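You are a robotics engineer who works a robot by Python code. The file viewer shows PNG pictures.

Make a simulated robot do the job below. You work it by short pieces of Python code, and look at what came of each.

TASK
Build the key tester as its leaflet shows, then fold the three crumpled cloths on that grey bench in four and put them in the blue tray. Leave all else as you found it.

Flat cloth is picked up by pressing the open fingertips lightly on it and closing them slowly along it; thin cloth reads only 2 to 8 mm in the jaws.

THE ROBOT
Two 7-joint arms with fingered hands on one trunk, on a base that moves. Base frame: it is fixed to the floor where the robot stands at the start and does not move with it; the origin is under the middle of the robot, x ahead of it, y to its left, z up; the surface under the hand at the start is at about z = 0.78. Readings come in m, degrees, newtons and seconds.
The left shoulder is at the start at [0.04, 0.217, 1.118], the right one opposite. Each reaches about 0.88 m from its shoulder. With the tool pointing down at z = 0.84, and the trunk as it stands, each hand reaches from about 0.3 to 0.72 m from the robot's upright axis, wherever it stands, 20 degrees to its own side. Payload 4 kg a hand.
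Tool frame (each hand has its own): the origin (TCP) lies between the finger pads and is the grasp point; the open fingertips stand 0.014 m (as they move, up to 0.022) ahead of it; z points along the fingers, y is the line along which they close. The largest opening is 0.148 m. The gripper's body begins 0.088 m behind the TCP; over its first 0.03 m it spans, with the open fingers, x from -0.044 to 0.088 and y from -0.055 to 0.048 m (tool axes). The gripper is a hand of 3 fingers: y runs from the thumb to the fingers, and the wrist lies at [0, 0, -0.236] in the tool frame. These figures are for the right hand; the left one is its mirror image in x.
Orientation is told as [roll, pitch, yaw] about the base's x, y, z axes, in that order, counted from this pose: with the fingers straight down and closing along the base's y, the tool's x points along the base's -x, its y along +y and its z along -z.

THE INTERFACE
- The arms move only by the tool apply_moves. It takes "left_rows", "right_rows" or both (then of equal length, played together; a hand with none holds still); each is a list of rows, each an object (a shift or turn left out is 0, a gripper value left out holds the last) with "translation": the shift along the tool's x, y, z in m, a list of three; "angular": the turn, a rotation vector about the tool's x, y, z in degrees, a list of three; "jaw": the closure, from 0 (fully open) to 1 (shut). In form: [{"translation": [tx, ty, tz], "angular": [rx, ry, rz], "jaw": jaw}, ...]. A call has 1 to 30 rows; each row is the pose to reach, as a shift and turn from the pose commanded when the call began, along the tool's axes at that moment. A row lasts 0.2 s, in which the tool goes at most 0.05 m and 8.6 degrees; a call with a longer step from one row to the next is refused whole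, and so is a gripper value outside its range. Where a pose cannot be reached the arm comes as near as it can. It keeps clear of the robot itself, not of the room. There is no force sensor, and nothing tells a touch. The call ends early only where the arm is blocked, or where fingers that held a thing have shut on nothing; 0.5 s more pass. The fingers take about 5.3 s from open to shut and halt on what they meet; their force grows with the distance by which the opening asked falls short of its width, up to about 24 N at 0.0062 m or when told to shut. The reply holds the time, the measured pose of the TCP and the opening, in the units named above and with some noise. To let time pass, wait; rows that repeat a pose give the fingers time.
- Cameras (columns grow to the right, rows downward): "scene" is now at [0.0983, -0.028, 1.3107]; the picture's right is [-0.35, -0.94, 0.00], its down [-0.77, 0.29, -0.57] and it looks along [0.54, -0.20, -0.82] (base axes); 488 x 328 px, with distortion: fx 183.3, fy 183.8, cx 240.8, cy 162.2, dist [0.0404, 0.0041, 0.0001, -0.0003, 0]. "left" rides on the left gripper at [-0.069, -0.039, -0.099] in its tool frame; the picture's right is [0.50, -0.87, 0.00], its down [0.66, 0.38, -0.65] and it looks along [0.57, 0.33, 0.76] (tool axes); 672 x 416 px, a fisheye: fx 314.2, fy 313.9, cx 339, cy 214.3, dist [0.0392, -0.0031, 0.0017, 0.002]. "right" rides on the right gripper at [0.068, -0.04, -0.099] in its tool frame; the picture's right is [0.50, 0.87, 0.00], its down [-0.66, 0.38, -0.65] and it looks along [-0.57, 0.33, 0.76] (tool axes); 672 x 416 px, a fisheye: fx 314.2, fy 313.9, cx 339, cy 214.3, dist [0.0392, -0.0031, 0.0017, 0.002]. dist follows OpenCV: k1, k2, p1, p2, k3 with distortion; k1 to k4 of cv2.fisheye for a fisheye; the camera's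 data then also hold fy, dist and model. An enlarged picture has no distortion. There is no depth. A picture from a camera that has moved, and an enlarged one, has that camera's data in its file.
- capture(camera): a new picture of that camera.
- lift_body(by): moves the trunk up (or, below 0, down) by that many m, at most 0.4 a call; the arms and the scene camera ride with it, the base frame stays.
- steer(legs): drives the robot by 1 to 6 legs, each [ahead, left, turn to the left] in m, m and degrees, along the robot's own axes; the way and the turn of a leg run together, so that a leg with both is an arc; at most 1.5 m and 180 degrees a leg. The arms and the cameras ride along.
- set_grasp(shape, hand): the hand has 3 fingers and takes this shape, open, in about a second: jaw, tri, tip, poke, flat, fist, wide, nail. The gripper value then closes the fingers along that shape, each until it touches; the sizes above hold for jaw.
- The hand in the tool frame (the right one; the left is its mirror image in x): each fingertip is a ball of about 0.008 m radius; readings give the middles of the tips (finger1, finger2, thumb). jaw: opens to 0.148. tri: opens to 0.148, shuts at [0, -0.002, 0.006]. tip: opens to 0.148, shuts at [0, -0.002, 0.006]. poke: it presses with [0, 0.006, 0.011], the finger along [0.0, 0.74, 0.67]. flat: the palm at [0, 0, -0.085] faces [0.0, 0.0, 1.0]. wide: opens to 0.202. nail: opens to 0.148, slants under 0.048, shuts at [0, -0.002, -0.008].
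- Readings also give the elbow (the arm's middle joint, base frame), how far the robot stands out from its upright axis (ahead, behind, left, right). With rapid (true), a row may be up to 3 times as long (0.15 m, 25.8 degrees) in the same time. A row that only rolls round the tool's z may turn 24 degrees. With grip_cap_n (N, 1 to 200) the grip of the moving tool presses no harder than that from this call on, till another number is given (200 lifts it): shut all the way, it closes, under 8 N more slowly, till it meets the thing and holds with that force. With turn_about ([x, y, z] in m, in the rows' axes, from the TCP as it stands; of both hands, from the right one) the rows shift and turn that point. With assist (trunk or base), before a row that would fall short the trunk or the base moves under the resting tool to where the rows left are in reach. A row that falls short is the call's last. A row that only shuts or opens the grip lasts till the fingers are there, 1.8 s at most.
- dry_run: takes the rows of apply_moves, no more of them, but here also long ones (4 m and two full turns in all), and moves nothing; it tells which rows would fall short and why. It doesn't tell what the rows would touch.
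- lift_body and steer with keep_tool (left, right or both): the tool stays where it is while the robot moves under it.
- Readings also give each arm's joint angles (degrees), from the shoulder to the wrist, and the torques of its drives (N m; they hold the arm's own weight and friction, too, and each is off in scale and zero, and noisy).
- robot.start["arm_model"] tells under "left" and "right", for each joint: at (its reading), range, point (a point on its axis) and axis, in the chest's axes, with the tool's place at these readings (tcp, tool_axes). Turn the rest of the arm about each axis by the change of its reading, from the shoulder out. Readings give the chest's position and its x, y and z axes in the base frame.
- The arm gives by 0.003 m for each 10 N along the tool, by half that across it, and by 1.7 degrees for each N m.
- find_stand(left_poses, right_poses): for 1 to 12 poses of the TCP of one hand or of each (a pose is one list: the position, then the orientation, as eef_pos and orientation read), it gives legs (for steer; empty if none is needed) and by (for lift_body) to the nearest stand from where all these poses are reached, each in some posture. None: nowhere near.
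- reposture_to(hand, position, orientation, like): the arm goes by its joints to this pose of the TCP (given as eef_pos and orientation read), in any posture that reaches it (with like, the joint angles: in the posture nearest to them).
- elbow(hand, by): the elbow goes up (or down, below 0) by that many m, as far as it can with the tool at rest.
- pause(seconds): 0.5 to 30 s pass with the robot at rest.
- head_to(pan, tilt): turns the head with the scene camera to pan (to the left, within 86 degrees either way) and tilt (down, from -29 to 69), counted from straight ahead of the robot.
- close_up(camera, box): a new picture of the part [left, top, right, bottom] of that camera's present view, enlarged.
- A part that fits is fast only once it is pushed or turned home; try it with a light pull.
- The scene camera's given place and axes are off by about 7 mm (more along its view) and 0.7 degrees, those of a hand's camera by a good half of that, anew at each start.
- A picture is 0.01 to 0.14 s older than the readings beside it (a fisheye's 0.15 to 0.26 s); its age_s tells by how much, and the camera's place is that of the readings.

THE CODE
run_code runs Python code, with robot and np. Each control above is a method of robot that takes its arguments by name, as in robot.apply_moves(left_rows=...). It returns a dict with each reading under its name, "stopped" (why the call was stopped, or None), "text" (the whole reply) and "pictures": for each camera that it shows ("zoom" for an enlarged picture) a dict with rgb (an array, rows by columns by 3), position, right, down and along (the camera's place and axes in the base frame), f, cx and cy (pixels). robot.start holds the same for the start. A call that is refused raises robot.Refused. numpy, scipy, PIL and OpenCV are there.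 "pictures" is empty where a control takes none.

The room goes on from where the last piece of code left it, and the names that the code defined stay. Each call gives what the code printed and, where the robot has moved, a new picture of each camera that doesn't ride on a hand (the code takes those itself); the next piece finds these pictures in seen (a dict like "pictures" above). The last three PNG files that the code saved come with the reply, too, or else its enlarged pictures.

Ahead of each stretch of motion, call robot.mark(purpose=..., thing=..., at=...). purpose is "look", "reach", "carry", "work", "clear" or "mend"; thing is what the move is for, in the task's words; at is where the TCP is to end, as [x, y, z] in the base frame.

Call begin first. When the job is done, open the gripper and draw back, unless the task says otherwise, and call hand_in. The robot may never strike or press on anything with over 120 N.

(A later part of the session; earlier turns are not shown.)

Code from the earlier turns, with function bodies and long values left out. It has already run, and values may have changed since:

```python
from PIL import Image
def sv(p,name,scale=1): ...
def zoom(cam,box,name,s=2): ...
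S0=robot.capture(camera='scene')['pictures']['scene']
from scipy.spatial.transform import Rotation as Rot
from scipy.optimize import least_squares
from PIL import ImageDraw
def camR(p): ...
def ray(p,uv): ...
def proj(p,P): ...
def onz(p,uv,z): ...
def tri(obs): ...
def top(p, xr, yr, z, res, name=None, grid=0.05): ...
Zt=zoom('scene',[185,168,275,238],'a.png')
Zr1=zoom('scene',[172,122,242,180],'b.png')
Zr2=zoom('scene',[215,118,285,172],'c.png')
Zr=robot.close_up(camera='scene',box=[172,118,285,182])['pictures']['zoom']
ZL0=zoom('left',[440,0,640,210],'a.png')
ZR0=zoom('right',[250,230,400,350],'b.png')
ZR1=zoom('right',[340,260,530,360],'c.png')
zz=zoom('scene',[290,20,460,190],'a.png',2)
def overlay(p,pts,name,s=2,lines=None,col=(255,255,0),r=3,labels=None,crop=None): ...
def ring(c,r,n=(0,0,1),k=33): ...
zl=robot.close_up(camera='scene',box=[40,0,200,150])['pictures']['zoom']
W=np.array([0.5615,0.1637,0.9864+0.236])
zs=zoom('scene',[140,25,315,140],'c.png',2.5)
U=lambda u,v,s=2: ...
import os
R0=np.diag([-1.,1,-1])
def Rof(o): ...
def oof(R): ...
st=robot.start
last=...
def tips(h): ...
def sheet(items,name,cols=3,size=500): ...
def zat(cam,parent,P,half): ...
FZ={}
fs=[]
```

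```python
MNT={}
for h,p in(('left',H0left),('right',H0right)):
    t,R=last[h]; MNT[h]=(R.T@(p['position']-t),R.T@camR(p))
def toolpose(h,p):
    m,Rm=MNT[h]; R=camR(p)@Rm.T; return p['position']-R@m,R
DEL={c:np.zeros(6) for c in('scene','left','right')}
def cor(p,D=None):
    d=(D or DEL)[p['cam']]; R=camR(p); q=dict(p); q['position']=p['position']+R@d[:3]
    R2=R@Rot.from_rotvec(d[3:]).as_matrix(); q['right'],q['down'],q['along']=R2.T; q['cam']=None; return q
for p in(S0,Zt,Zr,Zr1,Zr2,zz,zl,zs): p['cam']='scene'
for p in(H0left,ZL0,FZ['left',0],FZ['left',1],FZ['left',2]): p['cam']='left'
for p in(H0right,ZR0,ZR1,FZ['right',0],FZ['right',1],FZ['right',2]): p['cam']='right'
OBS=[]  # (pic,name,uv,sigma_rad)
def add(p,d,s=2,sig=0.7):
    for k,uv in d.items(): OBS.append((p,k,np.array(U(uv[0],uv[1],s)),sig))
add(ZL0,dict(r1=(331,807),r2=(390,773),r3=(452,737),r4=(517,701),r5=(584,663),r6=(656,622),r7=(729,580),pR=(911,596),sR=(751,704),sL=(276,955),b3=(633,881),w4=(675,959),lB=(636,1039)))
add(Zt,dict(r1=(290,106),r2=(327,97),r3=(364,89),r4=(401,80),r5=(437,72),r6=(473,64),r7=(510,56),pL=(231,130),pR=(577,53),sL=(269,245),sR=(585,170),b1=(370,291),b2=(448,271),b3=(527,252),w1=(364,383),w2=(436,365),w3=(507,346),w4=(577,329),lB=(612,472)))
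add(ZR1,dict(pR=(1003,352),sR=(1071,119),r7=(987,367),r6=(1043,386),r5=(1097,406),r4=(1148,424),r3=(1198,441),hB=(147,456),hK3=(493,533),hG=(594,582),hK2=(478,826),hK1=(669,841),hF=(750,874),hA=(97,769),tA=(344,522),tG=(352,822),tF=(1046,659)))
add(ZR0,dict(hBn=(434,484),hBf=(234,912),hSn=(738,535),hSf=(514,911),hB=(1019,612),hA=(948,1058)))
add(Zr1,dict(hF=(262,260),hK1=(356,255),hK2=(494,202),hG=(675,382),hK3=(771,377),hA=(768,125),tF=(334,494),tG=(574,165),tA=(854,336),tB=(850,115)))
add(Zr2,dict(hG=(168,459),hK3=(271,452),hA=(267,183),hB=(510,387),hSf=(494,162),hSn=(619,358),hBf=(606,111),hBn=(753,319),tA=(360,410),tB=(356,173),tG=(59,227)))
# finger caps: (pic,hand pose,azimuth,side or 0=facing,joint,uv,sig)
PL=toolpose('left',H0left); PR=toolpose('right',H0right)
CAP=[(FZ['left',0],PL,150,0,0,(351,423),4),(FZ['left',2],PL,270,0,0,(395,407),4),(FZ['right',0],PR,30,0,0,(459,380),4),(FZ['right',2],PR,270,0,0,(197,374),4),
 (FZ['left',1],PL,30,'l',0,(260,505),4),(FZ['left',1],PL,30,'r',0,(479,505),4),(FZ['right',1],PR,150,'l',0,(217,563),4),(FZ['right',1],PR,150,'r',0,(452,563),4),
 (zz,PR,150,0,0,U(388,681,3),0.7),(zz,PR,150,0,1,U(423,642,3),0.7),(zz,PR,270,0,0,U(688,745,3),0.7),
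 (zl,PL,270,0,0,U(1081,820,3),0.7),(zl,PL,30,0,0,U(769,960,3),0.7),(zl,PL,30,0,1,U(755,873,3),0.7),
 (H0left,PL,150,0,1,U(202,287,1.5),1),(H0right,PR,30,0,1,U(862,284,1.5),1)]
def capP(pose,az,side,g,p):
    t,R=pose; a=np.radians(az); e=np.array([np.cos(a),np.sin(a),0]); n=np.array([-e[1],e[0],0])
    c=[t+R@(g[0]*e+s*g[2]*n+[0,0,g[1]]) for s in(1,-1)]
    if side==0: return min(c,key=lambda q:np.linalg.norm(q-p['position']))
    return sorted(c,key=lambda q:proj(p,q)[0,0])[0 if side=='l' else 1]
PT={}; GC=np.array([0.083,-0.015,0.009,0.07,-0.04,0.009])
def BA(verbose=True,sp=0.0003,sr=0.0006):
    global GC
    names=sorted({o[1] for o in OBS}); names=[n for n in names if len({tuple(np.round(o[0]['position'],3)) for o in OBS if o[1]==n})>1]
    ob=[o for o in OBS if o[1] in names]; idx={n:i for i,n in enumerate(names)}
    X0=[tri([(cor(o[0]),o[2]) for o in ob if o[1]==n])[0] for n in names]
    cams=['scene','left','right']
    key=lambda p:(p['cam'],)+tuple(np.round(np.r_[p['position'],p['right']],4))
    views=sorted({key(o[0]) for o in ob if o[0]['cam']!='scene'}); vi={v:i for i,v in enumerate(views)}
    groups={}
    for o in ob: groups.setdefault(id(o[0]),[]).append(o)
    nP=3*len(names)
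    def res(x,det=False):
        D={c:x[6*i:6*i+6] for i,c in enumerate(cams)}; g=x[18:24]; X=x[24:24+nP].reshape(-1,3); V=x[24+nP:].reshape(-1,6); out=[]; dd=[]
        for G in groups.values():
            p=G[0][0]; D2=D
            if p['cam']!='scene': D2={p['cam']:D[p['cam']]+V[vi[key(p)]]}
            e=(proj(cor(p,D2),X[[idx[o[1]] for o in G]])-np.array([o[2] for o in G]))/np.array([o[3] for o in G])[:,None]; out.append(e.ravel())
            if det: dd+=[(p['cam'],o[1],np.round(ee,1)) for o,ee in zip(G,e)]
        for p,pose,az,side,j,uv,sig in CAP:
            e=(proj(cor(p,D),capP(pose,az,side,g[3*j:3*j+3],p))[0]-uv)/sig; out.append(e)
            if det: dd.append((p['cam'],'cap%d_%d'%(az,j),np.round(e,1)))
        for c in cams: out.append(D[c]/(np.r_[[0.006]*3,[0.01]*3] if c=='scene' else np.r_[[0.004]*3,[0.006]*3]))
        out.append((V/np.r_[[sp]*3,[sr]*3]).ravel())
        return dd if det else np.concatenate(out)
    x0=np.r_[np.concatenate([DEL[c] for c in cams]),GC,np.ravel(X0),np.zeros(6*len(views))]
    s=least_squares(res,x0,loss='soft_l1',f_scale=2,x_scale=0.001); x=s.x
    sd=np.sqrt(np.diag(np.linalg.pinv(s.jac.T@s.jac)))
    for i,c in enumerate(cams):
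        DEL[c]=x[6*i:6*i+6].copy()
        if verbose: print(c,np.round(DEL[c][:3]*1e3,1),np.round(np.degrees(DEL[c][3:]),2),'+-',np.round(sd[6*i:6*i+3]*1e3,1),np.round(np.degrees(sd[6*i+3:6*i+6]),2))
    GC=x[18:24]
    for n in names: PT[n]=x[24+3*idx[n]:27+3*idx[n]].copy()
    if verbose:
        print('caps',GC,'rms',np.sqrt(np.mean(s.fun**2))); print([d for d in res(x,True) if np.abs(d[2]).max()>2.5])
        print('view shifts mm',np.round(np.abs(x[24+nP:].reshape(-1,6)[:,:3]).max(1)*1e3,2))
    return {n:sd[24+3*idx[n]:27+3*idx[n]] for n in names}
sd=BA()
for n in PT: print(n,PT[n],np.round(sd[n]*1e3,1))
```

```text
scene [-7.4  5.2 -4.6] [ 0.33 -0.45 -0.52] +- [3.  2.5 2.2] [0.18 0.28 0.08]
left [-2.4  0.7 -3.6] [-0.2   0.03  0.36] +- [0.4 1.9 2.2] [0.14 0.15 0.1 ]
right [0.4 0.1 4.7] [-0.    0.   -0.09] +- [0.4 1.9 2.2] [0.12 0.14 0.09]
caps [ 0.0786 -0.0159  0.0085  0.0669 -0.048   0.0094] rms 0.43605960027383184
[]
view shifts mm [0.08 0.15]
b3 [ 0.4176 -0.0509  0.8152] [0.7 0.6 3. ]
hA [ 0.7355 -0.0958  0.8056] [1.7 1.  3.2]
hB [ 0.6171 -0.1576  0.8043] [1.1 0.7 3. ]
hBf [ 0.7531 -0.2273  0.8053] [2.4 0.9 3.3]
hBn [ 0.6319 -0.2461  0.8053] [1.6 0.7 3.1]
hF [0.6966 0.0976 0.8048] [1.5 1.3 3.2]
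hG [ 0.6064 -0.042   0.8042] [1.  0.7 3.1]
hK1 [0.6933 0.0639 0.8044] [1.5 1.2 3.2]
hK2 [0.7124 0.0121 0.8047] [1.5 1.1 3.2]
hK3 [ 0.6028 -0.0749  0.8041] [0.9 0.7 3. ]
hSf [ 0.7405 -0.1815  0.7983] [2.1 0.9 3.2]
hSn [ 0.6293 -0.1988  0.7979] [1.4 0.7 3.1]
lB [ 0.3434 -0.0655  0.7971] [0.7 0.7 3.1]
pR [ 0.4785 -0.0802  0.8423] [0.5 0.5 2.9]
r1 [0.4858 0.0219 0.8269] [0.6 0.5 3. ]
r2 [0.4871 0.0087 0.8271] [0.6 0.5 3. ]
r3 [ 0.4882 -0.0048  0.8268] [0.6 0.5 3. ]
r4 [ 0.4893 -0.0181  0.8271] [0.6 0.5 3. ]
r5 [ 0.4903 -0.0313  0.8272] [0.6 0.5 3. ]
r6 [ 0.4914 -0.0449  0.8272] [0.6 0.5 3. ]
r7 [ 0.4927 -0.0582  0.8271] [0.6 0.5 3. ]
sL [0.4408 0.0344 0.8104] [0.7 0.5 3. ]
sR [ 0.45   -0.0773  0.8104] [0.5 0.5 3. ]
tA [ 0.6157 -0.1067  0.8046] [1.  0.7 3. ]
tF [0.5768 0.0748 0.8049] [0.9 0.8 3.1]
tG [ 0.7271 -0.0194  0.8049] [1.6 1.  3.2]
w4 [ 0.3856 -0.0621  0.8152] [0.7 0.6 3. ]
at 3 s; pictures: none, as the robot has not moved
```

```python
def T(*a,s=2): 
    X,e=tri([(cor(p),U(u,v,s)) for p,u,v in a]); return X,np.round(e*1e3,1)
def vert(p,uv,X,s=2):
    # height where the ray passes the vertical through X
    q=cor(p); d=ray(q,U(uv[0],uv[1],s))[0]; t=((X[:2]-q['position'][:2])@d[:2])/(d[:2]@d[:2]); return (q['position']+t*d)[2]
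def OZ(p,uvs,z,s=2): return onz(cor(p),[U(u,v,s) for u,v in uvs],z)
print('rack near right top',T((ZR0,352,248),(Zr2,830,387)))
print('rack near right bottom',T((ZR0,358,215),(Zr2,829,402)))
print('B tail corner top',T((ZR0,1002,571),(Zr2,540,401)),'bottom',T((ZR0,995,484),(Zr2,538,433)))
print('B tail corner2 top',T((ZR0,1078,580),(Zr2,506,410)))
print('brass top corners',T((ZR0,407,424),(Zr2,785,339)),T((ZR0,503,447),(Zr2,751,349)),'bot',T((ZR0,414,380),(Zr2,784,353)))
print('strip corners',T((ZR0,686,482),(Zr2,662,371)),T((ZR0,836,516),(Zr2,599,385)))
print('K2 front top',T((ZR1,668,701),(Zr1,562,338)),T((ZR1,702,708),(Zr1,531,343)),'bottom',T((ZR1,635,606),(Zr1,569,386)))
print('F head corners',T((ZR1,1042,612),(Zr1,378,519)),T((ZR1,1118,632),(Zr1,310,534)))
print('base rear right top',T((ZR1,694,272),(Zt,581,38),(ZL0,802,328)))
X=T((ZR1,694,272),(Zt,581,38),(ZL0,802,328))[0]; print('bottom',vert(ZR1,(677,230),X))
print('base rear left',T((ZL0,113,762),(Zt,197,124)),'front left',T((ZL0,284,1213),(Zt,279,606)))
print('rail rear right top',T((ZL0,697,517),(Zt,533,81)))
print('mid rail',T((ZL0,704,861),(Zt,603,284)),'front rail',T((ZL0,706,965),(Zt,634,374)))
print('post shoulder',vert(ZR1,(955,256),PT['pR']),vert(ZL0,(821,583),PT['pR']))
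print('bench junction',T((ZR1,540,1040),(S0,345,253)))
c=cor(S0); zb=0.781
e=onz(c,np.array([[345,253],[520,213],[643,186]])/2,zb); print(e)
d=e[2]-e[0]; d/=np.linalg.norm(d); n=np.array([-d[1],d[0],0]); print('n',n,np.degrees(np.arctan2(n[1],n[0])))
c=cor(zs)
for gap in(0,0.02,0.05):
    r_=ray(c,U(79,133,2.5))[0]; t=((e[0]+gap*n-c['position'])@n)/(r_@n); B=c['position']+t*r_; 
    Fr=OZ(zs,[(120,293),(1146,146),(1080,112)],B[2],2.5); print(gap,'shelf back-left',B,Fr,'under',vert(zs,(130,329),Fr[0],2.5))
```

```text
rack near right top (array([ 0.6124, -0.2697,  0.7873]), array([0., 0.]))
rack near right bottom (array([ 0.6114, -0.2699,  0.7815]), array([0.4, 0.4]))
B tail corner top (array([ 0.6089, -0.1657,  0.8047]), array([0.7, 0.7])) bottom (array([ 0.6091, -0.1659,  0.7892]), array([0.4, 0.4]))
B tail corner2 top (array([ 0.6071, -0.1538,  0.8038]), array([0.1, 0.1]))
brass top corners (array([ 0.6223, -0.2545,  0.8043]), array([0.7, 0.7])) (array([ 0.619 , -0.2413,  0.8052]), array([0.8, 0.8])) bot (array([ 0.6215, -0.2548,  0.7977]), array([0.2, 0.2]))
strip corners (array([ 0.6213, -0.2116,  0.7981]), array([0.6, 0.6])) (array([ 0.6179, -0.1887,  0.7983]), array([0.1, 0.1]))
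K2 front top (array([ 0.6247, -0.0059,  0.815 ]), array([0.3, 0.3])) (array([0.6244, 0.0049, 0.8144]), array([0.1, 0.1])) bottom (array([ 0.6263, -0.0057,  0.7892]), array([0., 0.]))
F head corners (array([0.5656, 0.0614, 0.8023]), array([0.2, 0.2])) (array([0.5621, 0.0831, 0.8034]), array([0.1, 0.1]))
base rear right top (array([ 0.5217, -0.0897,  0.7956]), array([0.6, 0.5, 0.3]))
bottom 0.7848540267126334
base rear left (array([0.5095, 0.0586, 0.7944]), array([0., 0.])) front left (array([0.3224, 0.0424, 0.794 ]), array([0.3, 0.3]))
rail rear right top (array([ 0.498 , -0.0671,  0.8035]), array([0., 0.]))
mid rail (array([ 0.4062, -0.0746,  0.805 ]), array([0.6, 0.6])) front rail (array([ 0.3705, -0.0774,  0.806 ]), array([0.9, 0.9]))
post shoulder 0.8214892420922477 0.8209843417521889
bench junction (array([0.8612, 0.1687, 0.7854]), array([1.8, 1.8]))
[[ 0.8684  0.169   0.781 ]
 [ 0.9588 -0.2869  0.781 ]
 [ 1.025  -0.6785  0.781 ]]
n [0.9833 0.1818 0.    ] 10.473372501371195
0 shelf back-left [0.8724 0.1473 1.1215] [[ 0.6634  0.1078  1.1215]
 [ 0.7524 -0.3568  1.1215]
 [ 0.8092 -0.3467  1.1215]] under 1.1080509982969042
0.02 shelf back-left [0.892  0.1513 1.1164] [[ 0.6777  0.1108  1.1164]
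 [ 0.7689 -0.3657  1.1164]
 [ 0.8272 -0.3553  1.1164]] under 1.102649847448593
0.05 shelf back-left [0.9214 0.1573 1.1088] [[ 0.6991  0.1153  1.1088]
 [ 0.7937 -0.379   1.1088]
 [ 0.8542 -0.3682  1.1088]] under 1.0945481211761263
at 3 s; pictures: none, as the robot has not moved
```

```python
za=zoom('right',[380,0,672,160],'a.png',1.5); za['cam']='right'
zb_=zoom('left',[420,150,672,416],'b.png',1.5); zb_['cam']='left'
poses=[[0.685,-0.19,0.804,0,0,9],[0.62,0.085,0.806,0,0,11],[0.655,0.058,0.817,0,0,10],[0.69,-0.237,0.806,0,0,9],[0.42,0.015,0.83,0,0,5],[0.445,-0.02,0.81,0,0,95]]
print(robot.find_stand(right_poses=poses)['text'])
print(robot.find_stand(right_poses=[poses[i] for i in(0,3,5)],left_poses=[poses[i] for i in(1,2,4)])['text'])
```

```text
1.06 times; it has an f, cx and cy of its own
0.87 times; it has an f, cx and cy of its own
legs: [[0.0, -0.075, 0.0], [0.0, 0.0, 60.0]]
by: 0.0
legs: [[0.15, -0.3, 0.0], [0.0, 0.0, 15.0]]
by: -0.2
at 3 s; pictures: scene, a.png, b.png
```

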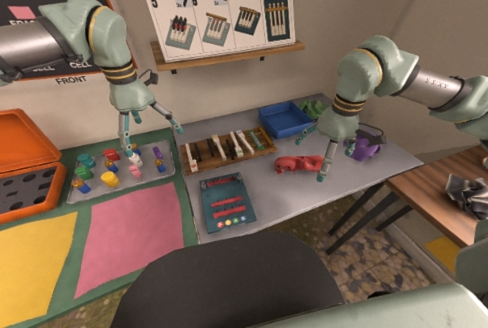

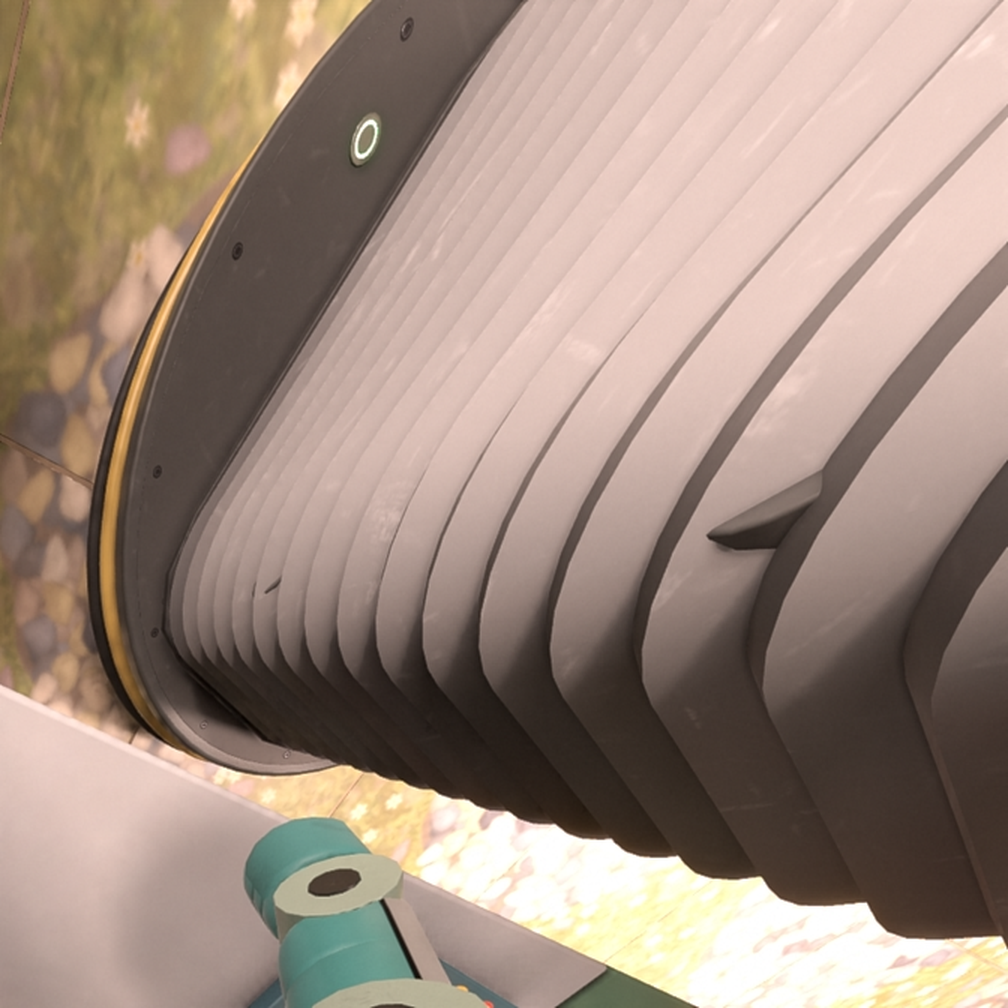

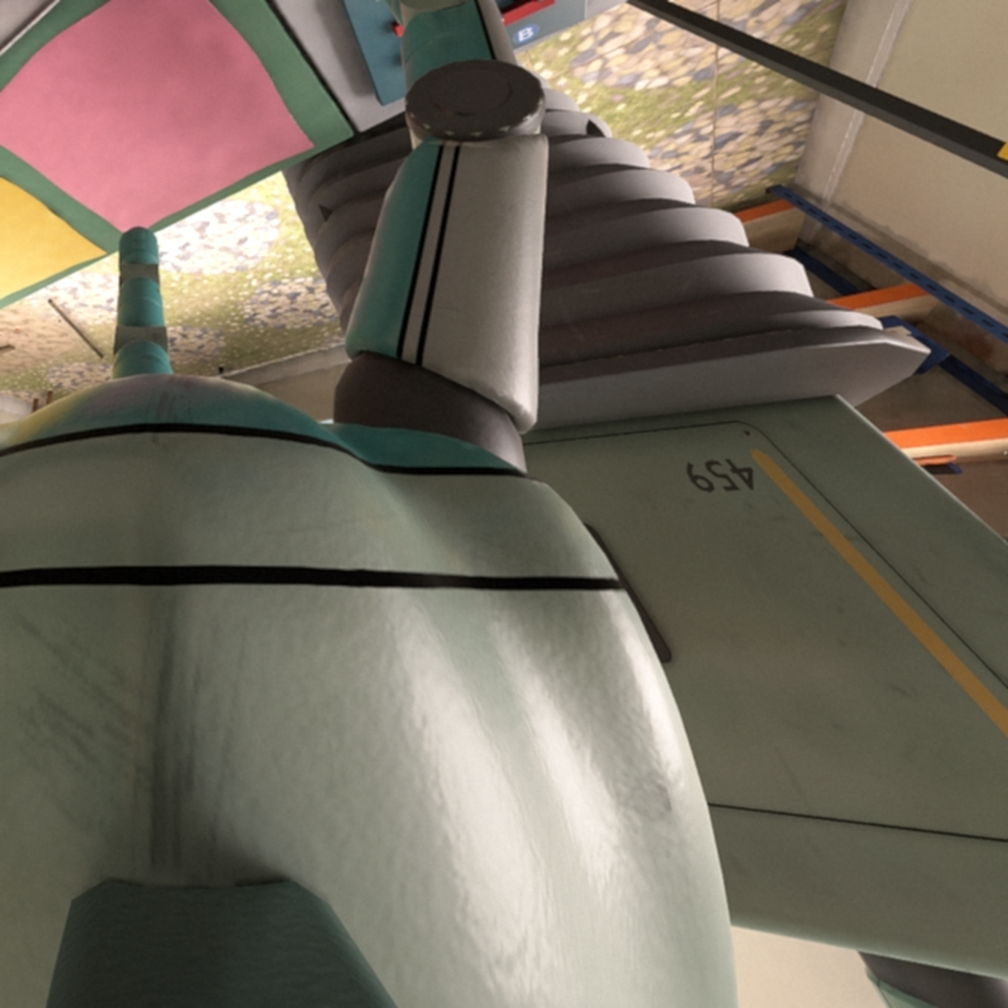

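```python
outl=[(228,640),(250,580),(300,527),(340,505),(400,488),(530,463),(580,470),(630,505),(670,560),(690,608)]
for z in(0.90,0.93,0.96,0.99):
    a=OZ(S0,outl,z); b=OZ(zb_,[(545,425),(850,400),(925,348)],z,1.5); b2=OZ(zb_,[(545,385),(850,335)],z,1.5); print(z,'scene front',a[4:6,0],'maxr',np.hypot(a[:,0],a[:,1]).max(),'left',b[:,:2].ravel(),b2[:,:2].ravel())
print('bench edge',OZ(S0,[(530,457),(700,390),(845,327)],0.782)@n, OZ(H0left,[(746,326),(520,437)],0.782,1.5)@n)
AM=st['arm_model']; CH0=(np.array(st['chest position']),np.array(st['chest axes']).T)
def FK(h,q,ch):
    m=AM[h]; R=np.eye(3); t=np.zeros(3); pts=[]; ax=[]
    for i in range(7):
        a=np.array(m['axis'][i]); a=a/np.linalg.norm(a); p=np.array(m['point'][i]); pts.append(R@p+t); ax.append(R@a)
        Ri=Rot.from_rotvec(a*np.radians(q[i]-m['at'][i])).as_matrix(); t=R@(p-Ri@p)+t; R=R@Ri
    P=R@np.array(m['tcp'])+t; Rt=R@np.array(m['tool_axes']).T
    return ch[0]+ch[1]@P, ch[1]@Rt, ch[0]+np.array(pts)@ch[1].T
def IK(h,P,R,q0,ch,w=0.0005):
    lim=np.array(AM[h]['range'])
    def f(q):
        p,r,pts=FK(h,q,ch); return np.r_[(p-P)*1000,Rot.from_matrix(r@R.T).as_rotvec()*200,w*20*(q-q0)[:4]]
    s=least_squares(f,np.clip(q0,lim[:,0]+.1,lim[:,1]-.1),bounds=(lim[:,0],lim[:,1])); return s.x,np.linalg.norm(s.fun[:6])
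def chest(x,y,th,dz=0):
    Rz=Rot.from_euler('z',th,degrees=True).as_matrix(); return (Rz@CH0[0]+[x,y,dz],Rz@CH0[1])
q0=np.array(AM['right']['at'])
for th in(15,20,25):
    print('turn',th); ch=chest(0,0,th)
    for P in [[0.685,-0.19,0.804,189],[0.445,-0.02,0.81,275],[0.62,0.085,0.806,11],[0.655,0.058,0.817,10],[0.69,-0.237,0.806,9],[0.43,0.015,0.83,5],[0.43,0.015,0.83,185]]:
        qq=q0.copy(); qq[6]=np.clip(101-P[3],-170,170)
        q,e=IK('right',np.array(P[:3]),Rof([0,0,P[3]]),qq,ch); print(P,np.round(q),round(e,1),FK('right',q,ch)[2][3])
```

```text
0.9 scene front [0.2577 0.2558] maxr 0.28441076822307937 left [-0.4175 -0.0586 -0.4902 -0.4347 -0.2605 -0.4155] [-0.1847 -0.0444 -0.1645 -0.3224]
0.93 scene front [0.2467 0.2449] maxr 0.2700134910084011 left [-0.2503 -0.0293 -0.3114 -0.3455 -0.1183 -0.3294] [-0.0545 -0.0173 -0.0375 -0.251 ]
0.96 scene front [0.2357 0.234 ] maxr 0.25570023820982507 left [-0.0831  0.0001 -0.1326 -0.2562  0.0239 -0.2432] [ 0.0757  0.0098  0.0894 -0.1797]
0.99 scene front [0.2246 0.2231] maxr 0.241485951068161 left [ 0.0841  0.0295  0.0462 -0.167   0.1662 -0.157 ] [ 0.2058  0.0369  0.2164 -0.1084]
bench edge [0.2797 0.2786 0.2916] [0.2918 0.3034]
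turn 15
[0.685, -0.19, 0.804, 189] [  78.   38.  -80.   57. -133.  105.  -99.] 0.0 [ 0.4367 -0.3164  1.0587]
[0.445, -0.02, 0.81, 275] [  75.   35.  -85.  116. -139.  113. -127.] 0.0 [ 0.4387 -0.2992  1.0409]
[0.62, 0.085, 0.806, 11] [  79.   10.  -81.   54. -138.  108.  103.] 0.0 [ 0.4498 -0.1364  1.0519]
[0.655, 0.058, 0.817, 10] [  80.    9.  -80.   44. -138.  109.   94.] 0.0 [ 0.4509 -0.1327  1.0626]
[0.69, -0.237, 0.806, 9] [  78.   41.  -79.   54. -132.  105.   75.] 0.0 [ 0.4296 -0.3366  1.0617]
[0.43, 0.015, 0.83, 5] [  78.   30.  -84.  115. -138.  116.  146.] 0.0 [ 0.4489 -0.2633  1.0492]
[0.43, 0.015, 0.83, 185] [  78.   30.  -84.  115. -138.  116.  -34.] 0.0 [ 0.4489 -0.2632  1.0492]
turn 20
[0.685, -0.19, 0.804, 189] [  77.   47.  -80.   64. -131.  104.  -95.] 0.0 [ 0.4451 -0.3312  1.0616]
[0.445, -0.02, 0.81, 275] [  75.   42.  -85.  120. -138.  112. -124.] 0.0 [ 0.4537 -0.2991  1.0444]
[0.62, 0.085, 0.806, 11] [  78.   18.  -81.   62. -137.  109.  108.] 0.0 [ 0.4698 -0.1505  1.0507]
[0.655, 0.058, 0.817, 10] [  80.   19.  -80.   54. -137.  109.  100.] 0.0 [ 0.4717 -0.1528  1.0599]
[0.69, -0.237, 0.806, 9] [  77.   51.  -80.   61. -130.  104.   79.] 0.0 [ 0.4362 -0.3516  1.065 ]
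[0.43, 0.015, 0.83, 5] [  77.   36.  -84.  120. -138.  115.  150.] 0.0 [ 0.4648 -0.2619  1.0513]
[0.43, 0.015, 0.83, 185] [  77.   36.  -84.  120. -138.  115.  -30.] 0.0 [ 0.4648 -0.2618  1.0513]
turn 25
[0.685, -0.19, 0.804, 189] [  76.   56.  -81.   70. -129.  103.  -92.] 0.0 [ 0.4522 -0.3419  1.0667]
[0.445, -0.02, 0.81, 275] [  74.   48.  -85.  124. -138.  110. -120.] 0.0 [ 0.4675 -0.2983  1.0491]
[0.62, 0.085, 0.806, 11] [  78.   26.  -81.   70. -136.  109.  112.] 0.0 [ 0.4876 -0.1609  1.0508]
[0.655, 0.058, 0.817, 10] [  79.   27.  -80.   63. -136.  109.  105.] 0.0 [ 0.4894 -0.167   1.0592]
[0.69, -0.237, 0.806, 9] [  76.   59.  -81.   67. -127.  102.   82.] 0.0 [ 0.4419 -0.3622  1.0707]
[0.43, 0.015, 0.83, 5] [  77.   42.  -84.  124. -137.  114.  154.] 0.0 [ 0.4796 -0.2597  1.0542]
[0.43, 0.015, 0.83, 185] [  77.   42.  -84.  124. -137.  114.  -26.] 0.0 [ 0.4797 -0.2596  1.0542]
at 3 s; pictures: none, as the robot has not moved
```

```python
def brief(r,h=None):
    s='t=%.1f stopped=%s'%(r['time'],r['stopped'])
    for k in ([h] if h else['left','right']):
        s+='\n %s %s %s open %.4f q %s'%(k,r[k+'_eef_pos'],r[k+'_orientation'],r[k+'_opening'],r[k+'_joint angles'])
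    extra=[l for l in r['text'].split('\n') if not l.startswith(('time','left_','right_','trunk travel','robot x','stands out','chest','head pan'))]
    print(s,*extra,sep='\n'); globals()['LR']=r
def cap(c):
    p=robot.capture(camera=c)['pictures'][c]; p['cam']=c; return p
def zm(c,box):
    p=robot.close_up(camera=c,box=[float(b) for b in box])['pictures']['zoom']; p['cam']=c; return p
def zp(c,P,half=45,parent=None):
    parent=parent or cap(c); uv=proj(cor(parent),P); H,W_=parent['rgb'].shape[:2]
    lo=uv.min(0)-half; hi=uv.max(0)+half
    return zm(c,[max(0,lo[0]),max(0,lo[1]),min(W_,hi[0]),min(H,hi[1])])
def pose(h): return toolpose(h,cap(h))
robot.mark(purpose='reach',thing='green contact strip',at=[0.50,-0.148,0.942])
r=robot.steer(legs=[[0,0,20]]); brief(r); print(r['robot x, y, heading'],r['chest position'])
r=robot.head_to(pan=-29,tilt=48)
S1=cap('scene'); L1=cap('left'); R1=cap('right'); sv(L1,'a.png',1.5); sv(R1,'b.png',2)
```

```text
t=4.5 stopped=None
 left [0.4738, 0.3422, 0.9862] [0.1, 0.1, 19.7] open 0.1479 q [105.0, 28.7, -95.8, 81.4, -115.1, 114.3, -75.3]
 right [0.4992, -0.1517, 0.9416] [0.2, 0.1, 19.6] open 0.1479 q [87.5, 60.8, -74.2, 117.8, -130.7, 128.4, 101.4]
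[0.0021, 0.0018, 19.6] [0.0053, 0.0001, 1.117]
at 6 s; pictures: scene, a.png, b.png
```

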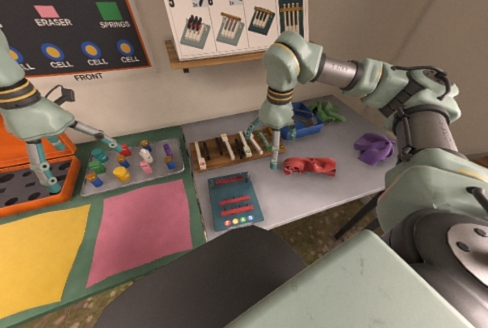

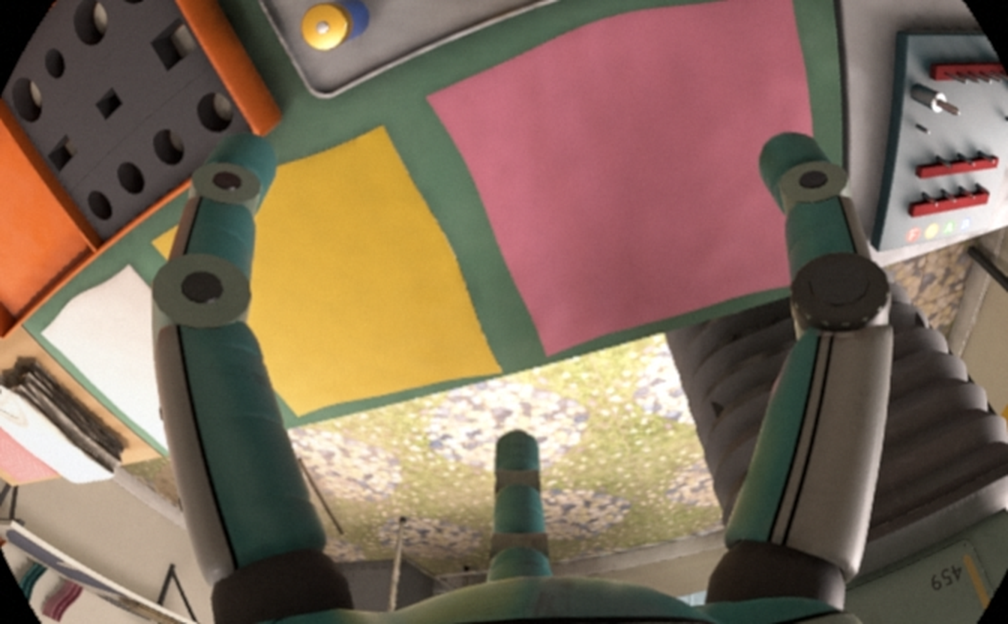

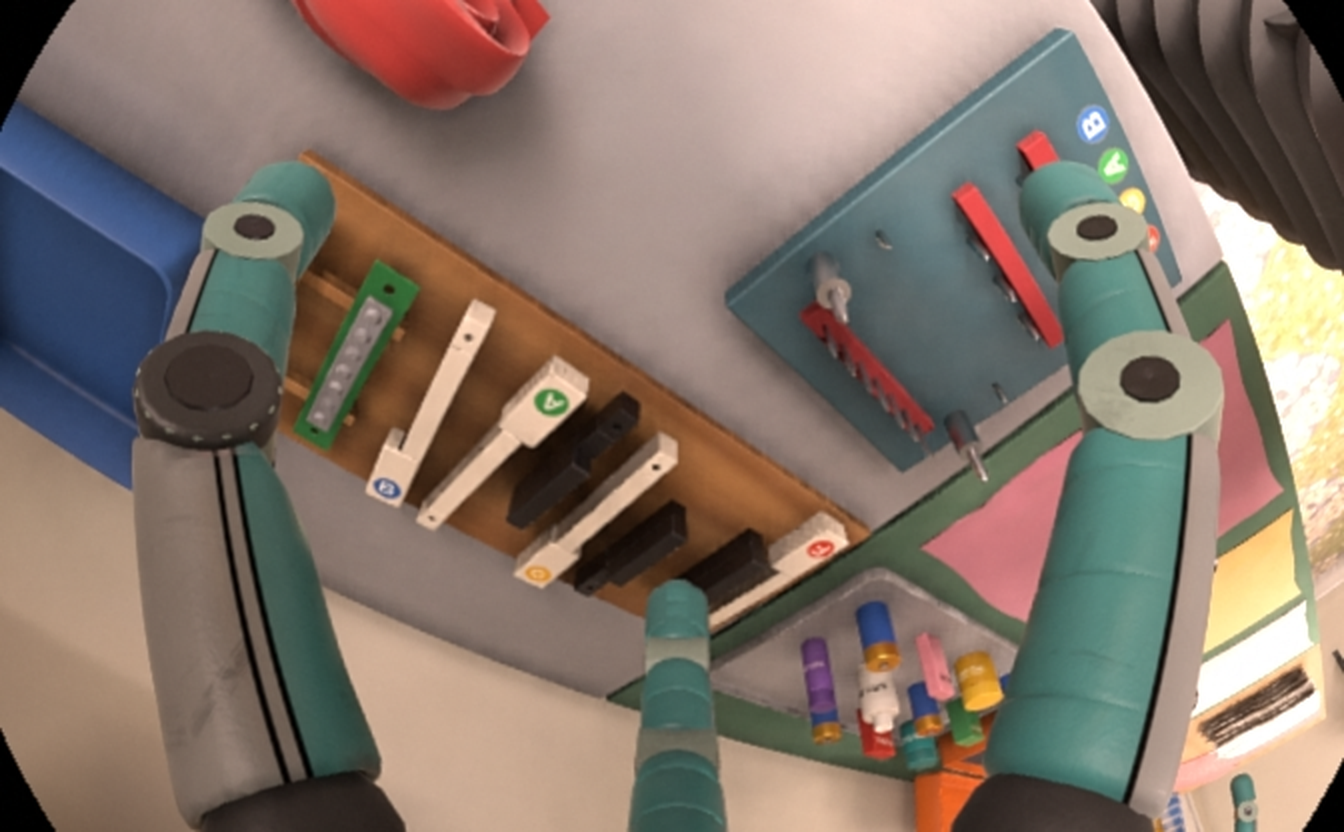

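```python
def ov(p,name,names=None,s=2,lines=None,extra=None):
    q=cor(p); H,W_=p['rgb'].shape[:2]; names=names or list(PT)
    uv=proj(q,[PT[k] for k in names]); ok=[k for k,(u,v) in zip(names,uv) if 0<u<W_ and 0<v<H and (PT[k]-q['position'])@q['along']>0]
    overlay(q,[PT[k] for k in ok]+list(extra or []),name,s,lines=lines,labels=ok+['']*len(extra or []),r=9)
    return {k:tuple(np.round((proj(q,PT[k])[0]+.5)*s-.5).astype(int).tolist()) for k in ok}
R1a=zm('right',[385,100,515,250]); R1b=zm('right',[135,120,265,270]); R1c=zm('right',[240,165,440,320])
print(ov(R1a,'a.png')); print(ov(R1b,'b.png')); print(ov(R1c,'c.png'))
```

```text
{'b3': (1032, 291), 'pR': (372, 598), 'r1': (732, 1141), 'r2': (672, 1083), 'r3': (608, 1019), 'r4': (544, 956), 'r5': (477, 889), 'r6': (405, 816), 'r7': (329, 741), 'sL': (1092, 922), 'sR': (576, 279)}
{'hA': (898, 1214), 'hB': (1052, 490), 'hSf': (341, 864), 'hSn': (689, 275)}
{'hF': (713, 1138), 'hG': (598, 599), 'hK1': (623, 1066), 'hK2': (382, 992), 'hK3': (474, 473), 'pR': (1209, 127), 'r5': (1294, 361), 'r6': (1236, 302), 'r7': (1175, 242), 'tA': (266, 395), 'tF': (1129, 867), 'tG': (214, 950)}
at 6 s; pictures: a.png, b.png, c.png
```

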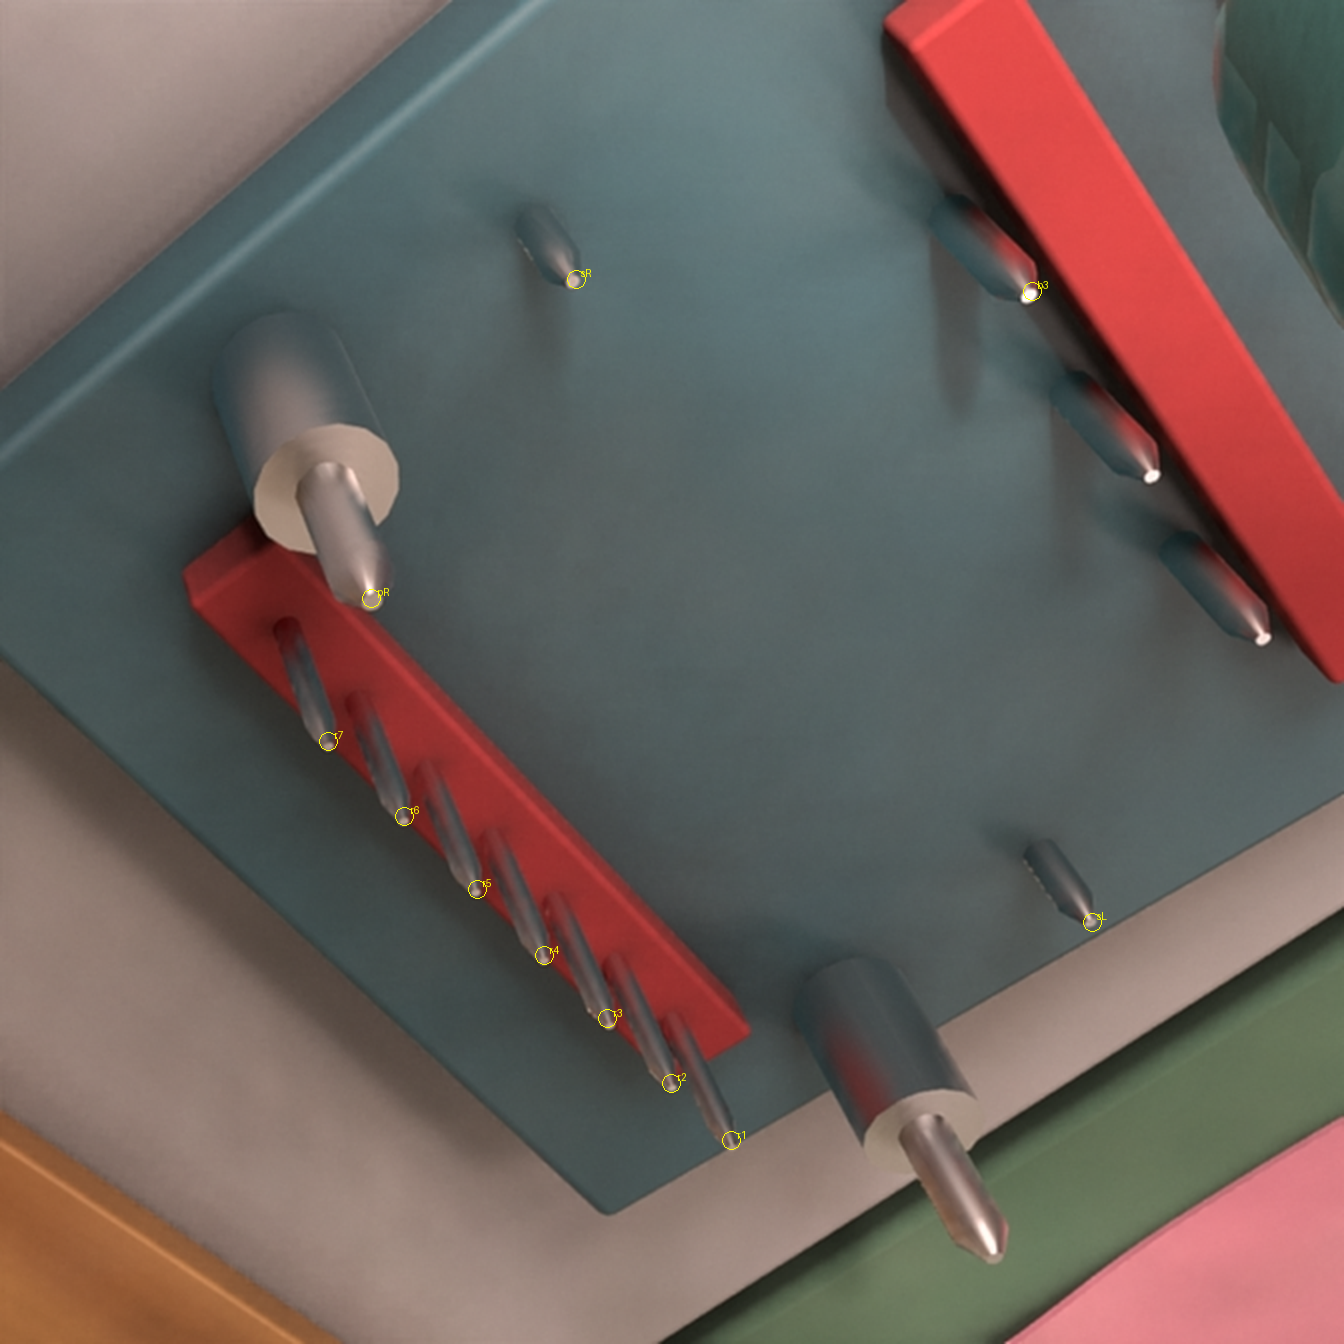

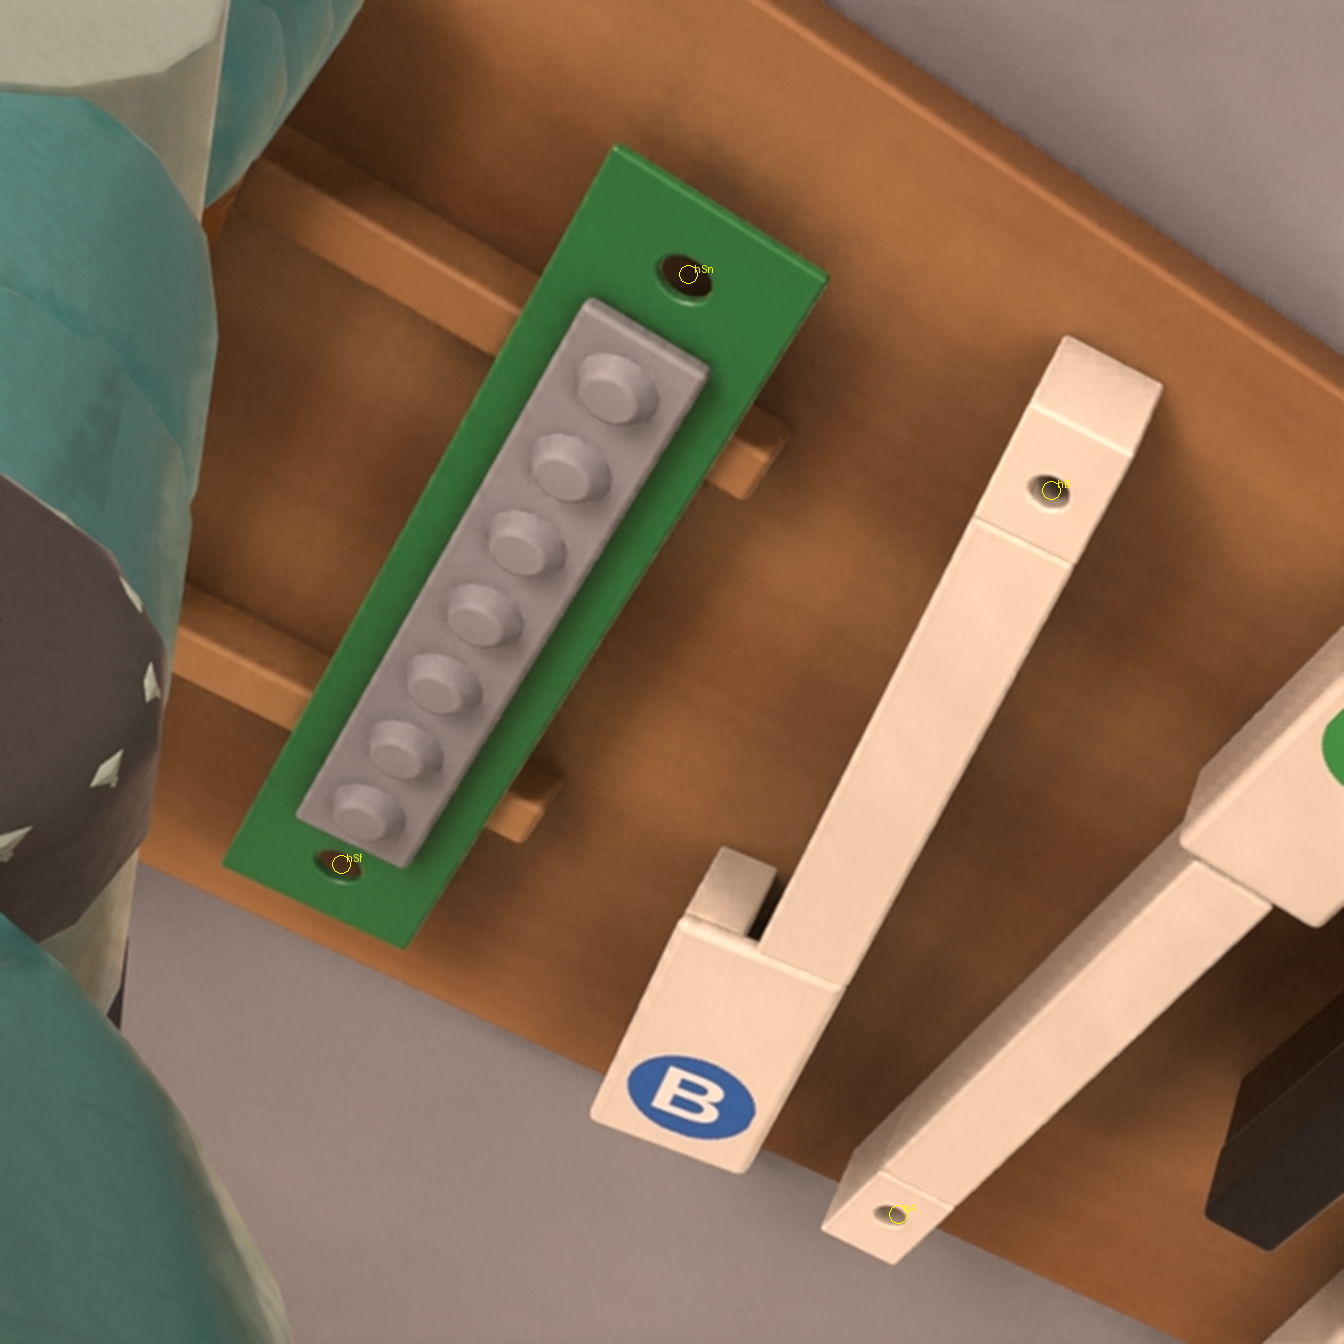

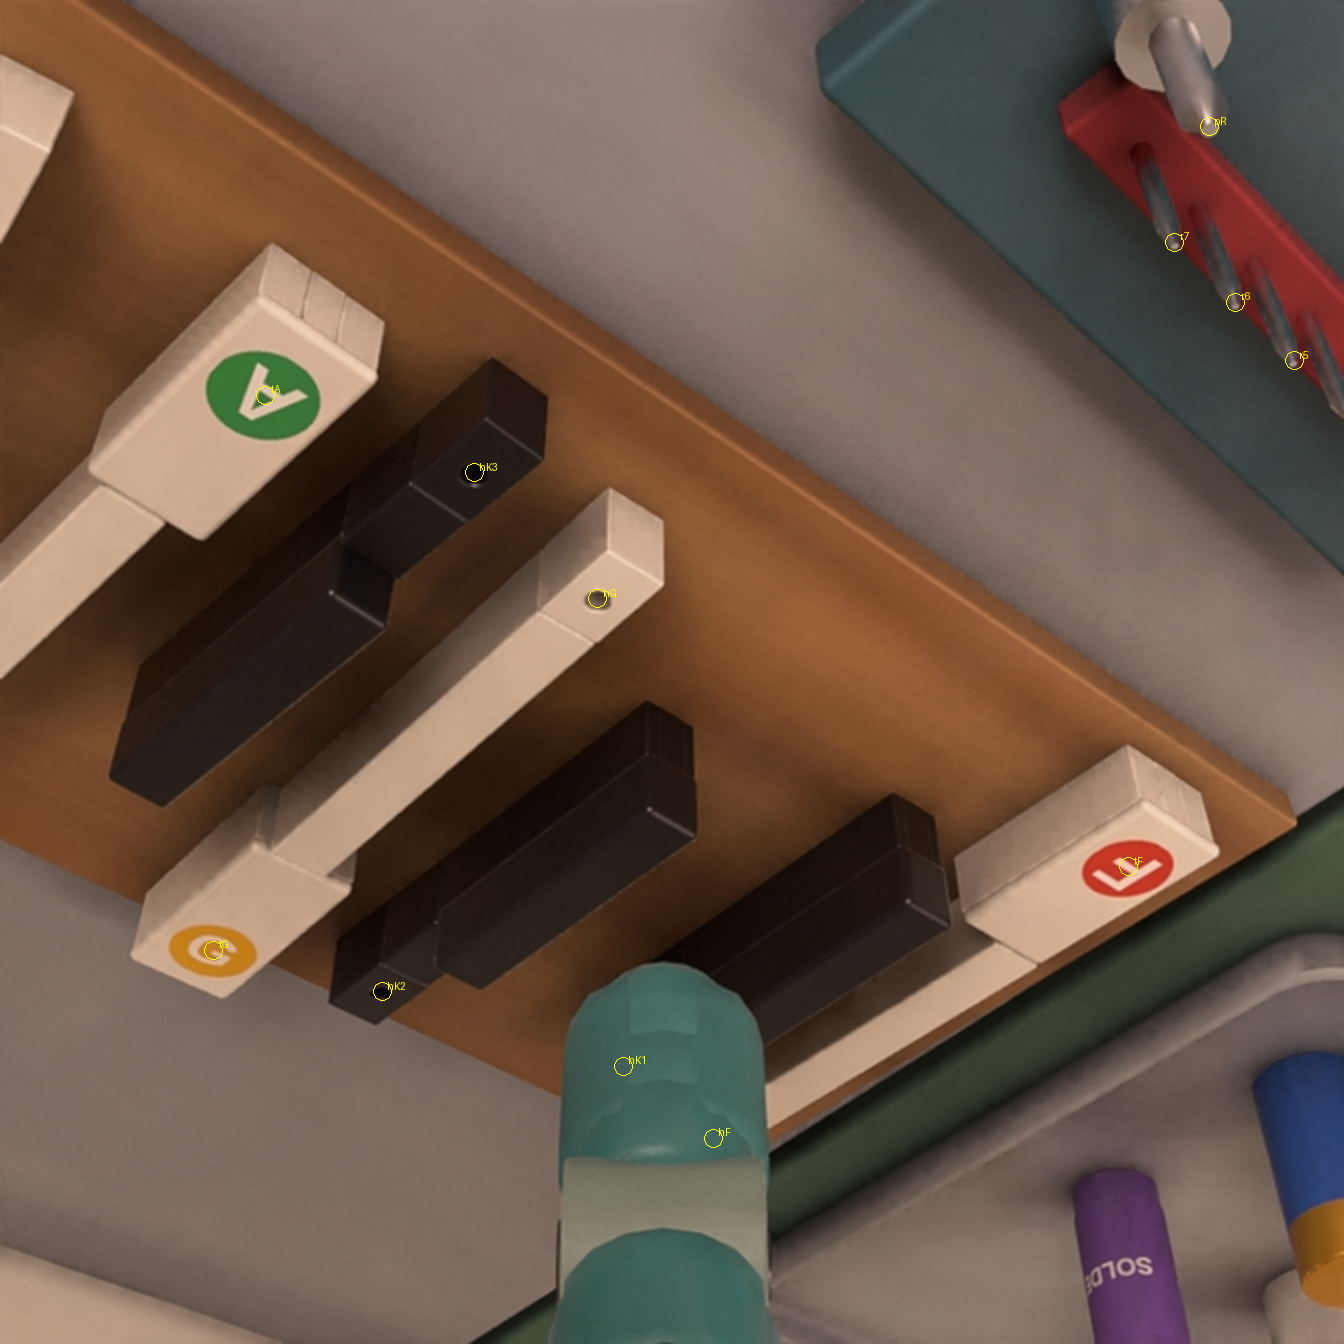

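```python
add(R1a,dict(b3=(1029,295),b2=(1152,476),b1=(1263,638),pR=(371,603),pL=(994,1256),sR=(573,281),sL=(1091,924),r7=(329,743),r6=(405,819),r5=(477,890),r4=(545,958),r3=(610,1022),r2=(672,1085),r1=(731,1143)),sig=1)
add(R1b,dict(hSn=(685,280),hSf=(338,866),hB=(1049,493),hA=(891,1217),tB=(691,1097)),sig=1)
add(R1c,dict(hK3=(474,476),hG=(597,602),hK2=(381,993),tA=(263,395),tG=(213,951),tF=(1128,869)),sig=1)
L1a=zm('left',[580,10,672,170]); S1t=zp('scene',[PT['pR'],PT['pL'] if 'pL' in PT else PT['r1'],PT['lB'],PT['sL']],8,S1)
sd=BA()
print(ov(L1a,'a.png')); print(ov(S1t,'b.png',s=2.5))
def fit_tester():
    global TO,TY,TR
    P=np.array([PT['r%d'%i] for i in range(1,8)]); TO=P.mean(0); d=(PT['sL']-PT['sR'])[:2]+(PT['pL']-PT['pR'])[:2]+(P[0]-P[6])[:2]
    TY=np.degrees(np.arctan2(d[1],d[0]))-90; TR=Rot.from_euler('z',TY,degrees=True).as_matrix(); TO=np.r_[TO[:2],0]
fit_tester(); print(TO,TY)
loc=lambda P:(np.array(P)-TO)@TR
W_=None
def wld(u,v,z): return TO+TR@np.array([u,v,z])
for k in PT:
    print(k, np.round(loc(PT[k])*1e3,1) if k[0] in 'rspbwl' else PT[k])
zs_=PT['hSn'][2]
c=(PT['hSn']+PT['hSf'])/2; ax=PT['hSf']-PT['hSn']; Ls=np.linalg.norm(ax); ax/=Ls; lf=np.cross([0,0,1],ax); print('strip',c,np.degrees(np.arctan2(ax[1],ax[0])),Ls)
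f=lambda P:np.round(np.c_[(P-c)@ax,(P-c)@lf]*1e3,1).tolist()
print('corners',f(OZ(R1b,[(614,151),(828,281),(405,948),(223,863)],zs_)))
print('hole rim',f(OZ(R1b,[(657,271),(713,288)],zs_)))
print('battens',f(OZ(R1b,[(770,462),(745,499),(497,357),(521,315),(545,808),(524,842),(293,730),(311,695)],zs_-0.0016)))
print('key hole',np.linalg.norm(np.diff(OZ(R1b,[(1028,487),(1070,498)],PT['hB'][2]),axis=0)))
q=cor(R1a)
for nm,k,w in(('strip pin','sR',54),('guide','b3',53),('rear','r7',31),('post pin','pR',66),('post','pR',142)): print(nm,w/2/q['f']*((PT[k]-[0,0,0.008 if nm!='post' else 0.021]-q['position'])@q['along']))
```

```text
scene [-7.9  5.5 -4.3] [ 0.39 -0.42 -0.48] +- [1.6 2.3 2.2] [0.14 0.15 0.07]
left [-2.4  0.8 -3.7] [-0.2   0.03  0.36] +- [0.4 1.9 2.2] [0.13 0.13 0.09]
right [0.3 0.1 4.7] [-0.05  0.03 -0.06] +- [0.3 1.9 2.2] [0.1  0.11 0.08]
caps [ 0.0786 -0.0161  0.0085  0.0668 -0.0482  0.0094] rms 0.43773785036152524
[('scene', 'cap270_0', array([2.9, 0. ]))]
view shifts mm [0.09 0.12 0.14]
{'b3': (977, 1100), 'lB': (826, 1261), 'r1': (934, 914), 'r2': (990, 898), 'r3': (1046, 882), 'r4': (1105, 867), 'r5': (1164, 850), 'r6': (1226, 833), 'r7': (1288, 816), 'sL': (740, 1076), 'sR': (1134, 976), 'tF': (882, 496), 'w4': (941, 1183), 'b1': (800, 1141), 'b2': (886, 1121), 'pL': (871, 1005)}
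{'b3': (735, 394), 'lB': (852, 712), 'pR': (814, 109), 'r1': (402, 173), 'r2': (455, 163), 'r3': (508, 153), 'r4': (561, 143), 'r5': (613, 133), 'r6': (666, 123), 'r7': (718, 114), 'sL': (369, 369), 'sR': (820, 280), 'w4': (806, 506), 'b1': (511, 440), 'b2': (623, 417), 'pL': (320, 203)}
[ 0.4894 -0.0179  0.    ] 4.818464433397466
b3 [-73.9 -26.7 815.5]
hA [ 0.7356 -0.0959  0.8062]
hB [ 0.6174 -0.1574  0.8047]
hBf [ 0.7531 -0.2273  0.8057]
hBn [ 0.6321 -0.246   0.8056]
hF [0.6965 0.0974 0.8056]
hG [ 0.6065 -0.0419  0.8048]
hK1 [0.6933 0.0638 0.8052]
hK2 [0.7123 0.012  0.8054]
hK3 [ 0.6029 -0.0748  0.8047]
hSf [ 0.7405 -0.1815  0.7988]
hSn [ 0.6299 -0.1986  0.798 ]
lB [-149.1  -34.9  797.5]
pR [-15.8 -60.9 842.7]
r1 [ -0.   40.1 827.4]
r2 [  0.1  26.8 827.5]
r3 [  0.   13.4 827.3]
r4 [  0.    0.  827.6]
r5 [ -0.  -13.3 827.6]
r6 [ -0.1 -26.8 827.7]
r7 [ -0.  -40.3 827.5]
sL [-43.7  56.3 810.8]
sR [-43.9 -55.7 810.7]
tA [ 0.6158 -0.1067  0.805 ]
tF [0.5768 0.0747 0.8057]
tG [ 0.727  -0.0195  0.8056]
w4 [-106.8  -35.2  815.7]
b1 [-73.8  27.1 815.4]
b2 [-73.8   0.4 815.4]
pL [-16.   60.9 842.7]
tB [ 0.7374 -0.1288  0.8046]
strip [ 0.6852 -0.19    0.7984] 8.770885180956377 0.11190358191686424
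corners [[-65.2, -11.8], [-65.8, 11.8], [66.4, 11.8], [66.4, -11.8]]
hole rim [[-54.7, -2.8], [-56.7, 2.7]]
battens [[-38.4, 16.8], [-31.6, 16.7], [-31.4, -12.3], [-38.4, -12.2], [30.9, 16.9], [38.6, 17.0], [39.0, -12.3], [31.7, -12.4]]
key hole 0.004677783532755848
strip pin 0.005350384615769642
guide 0.005162772574948915
rear 0.003257641926273736
post pin 0.006175324516523837
post 0.013853383371990867
at 6 s; pictures: a.png, b.png
```

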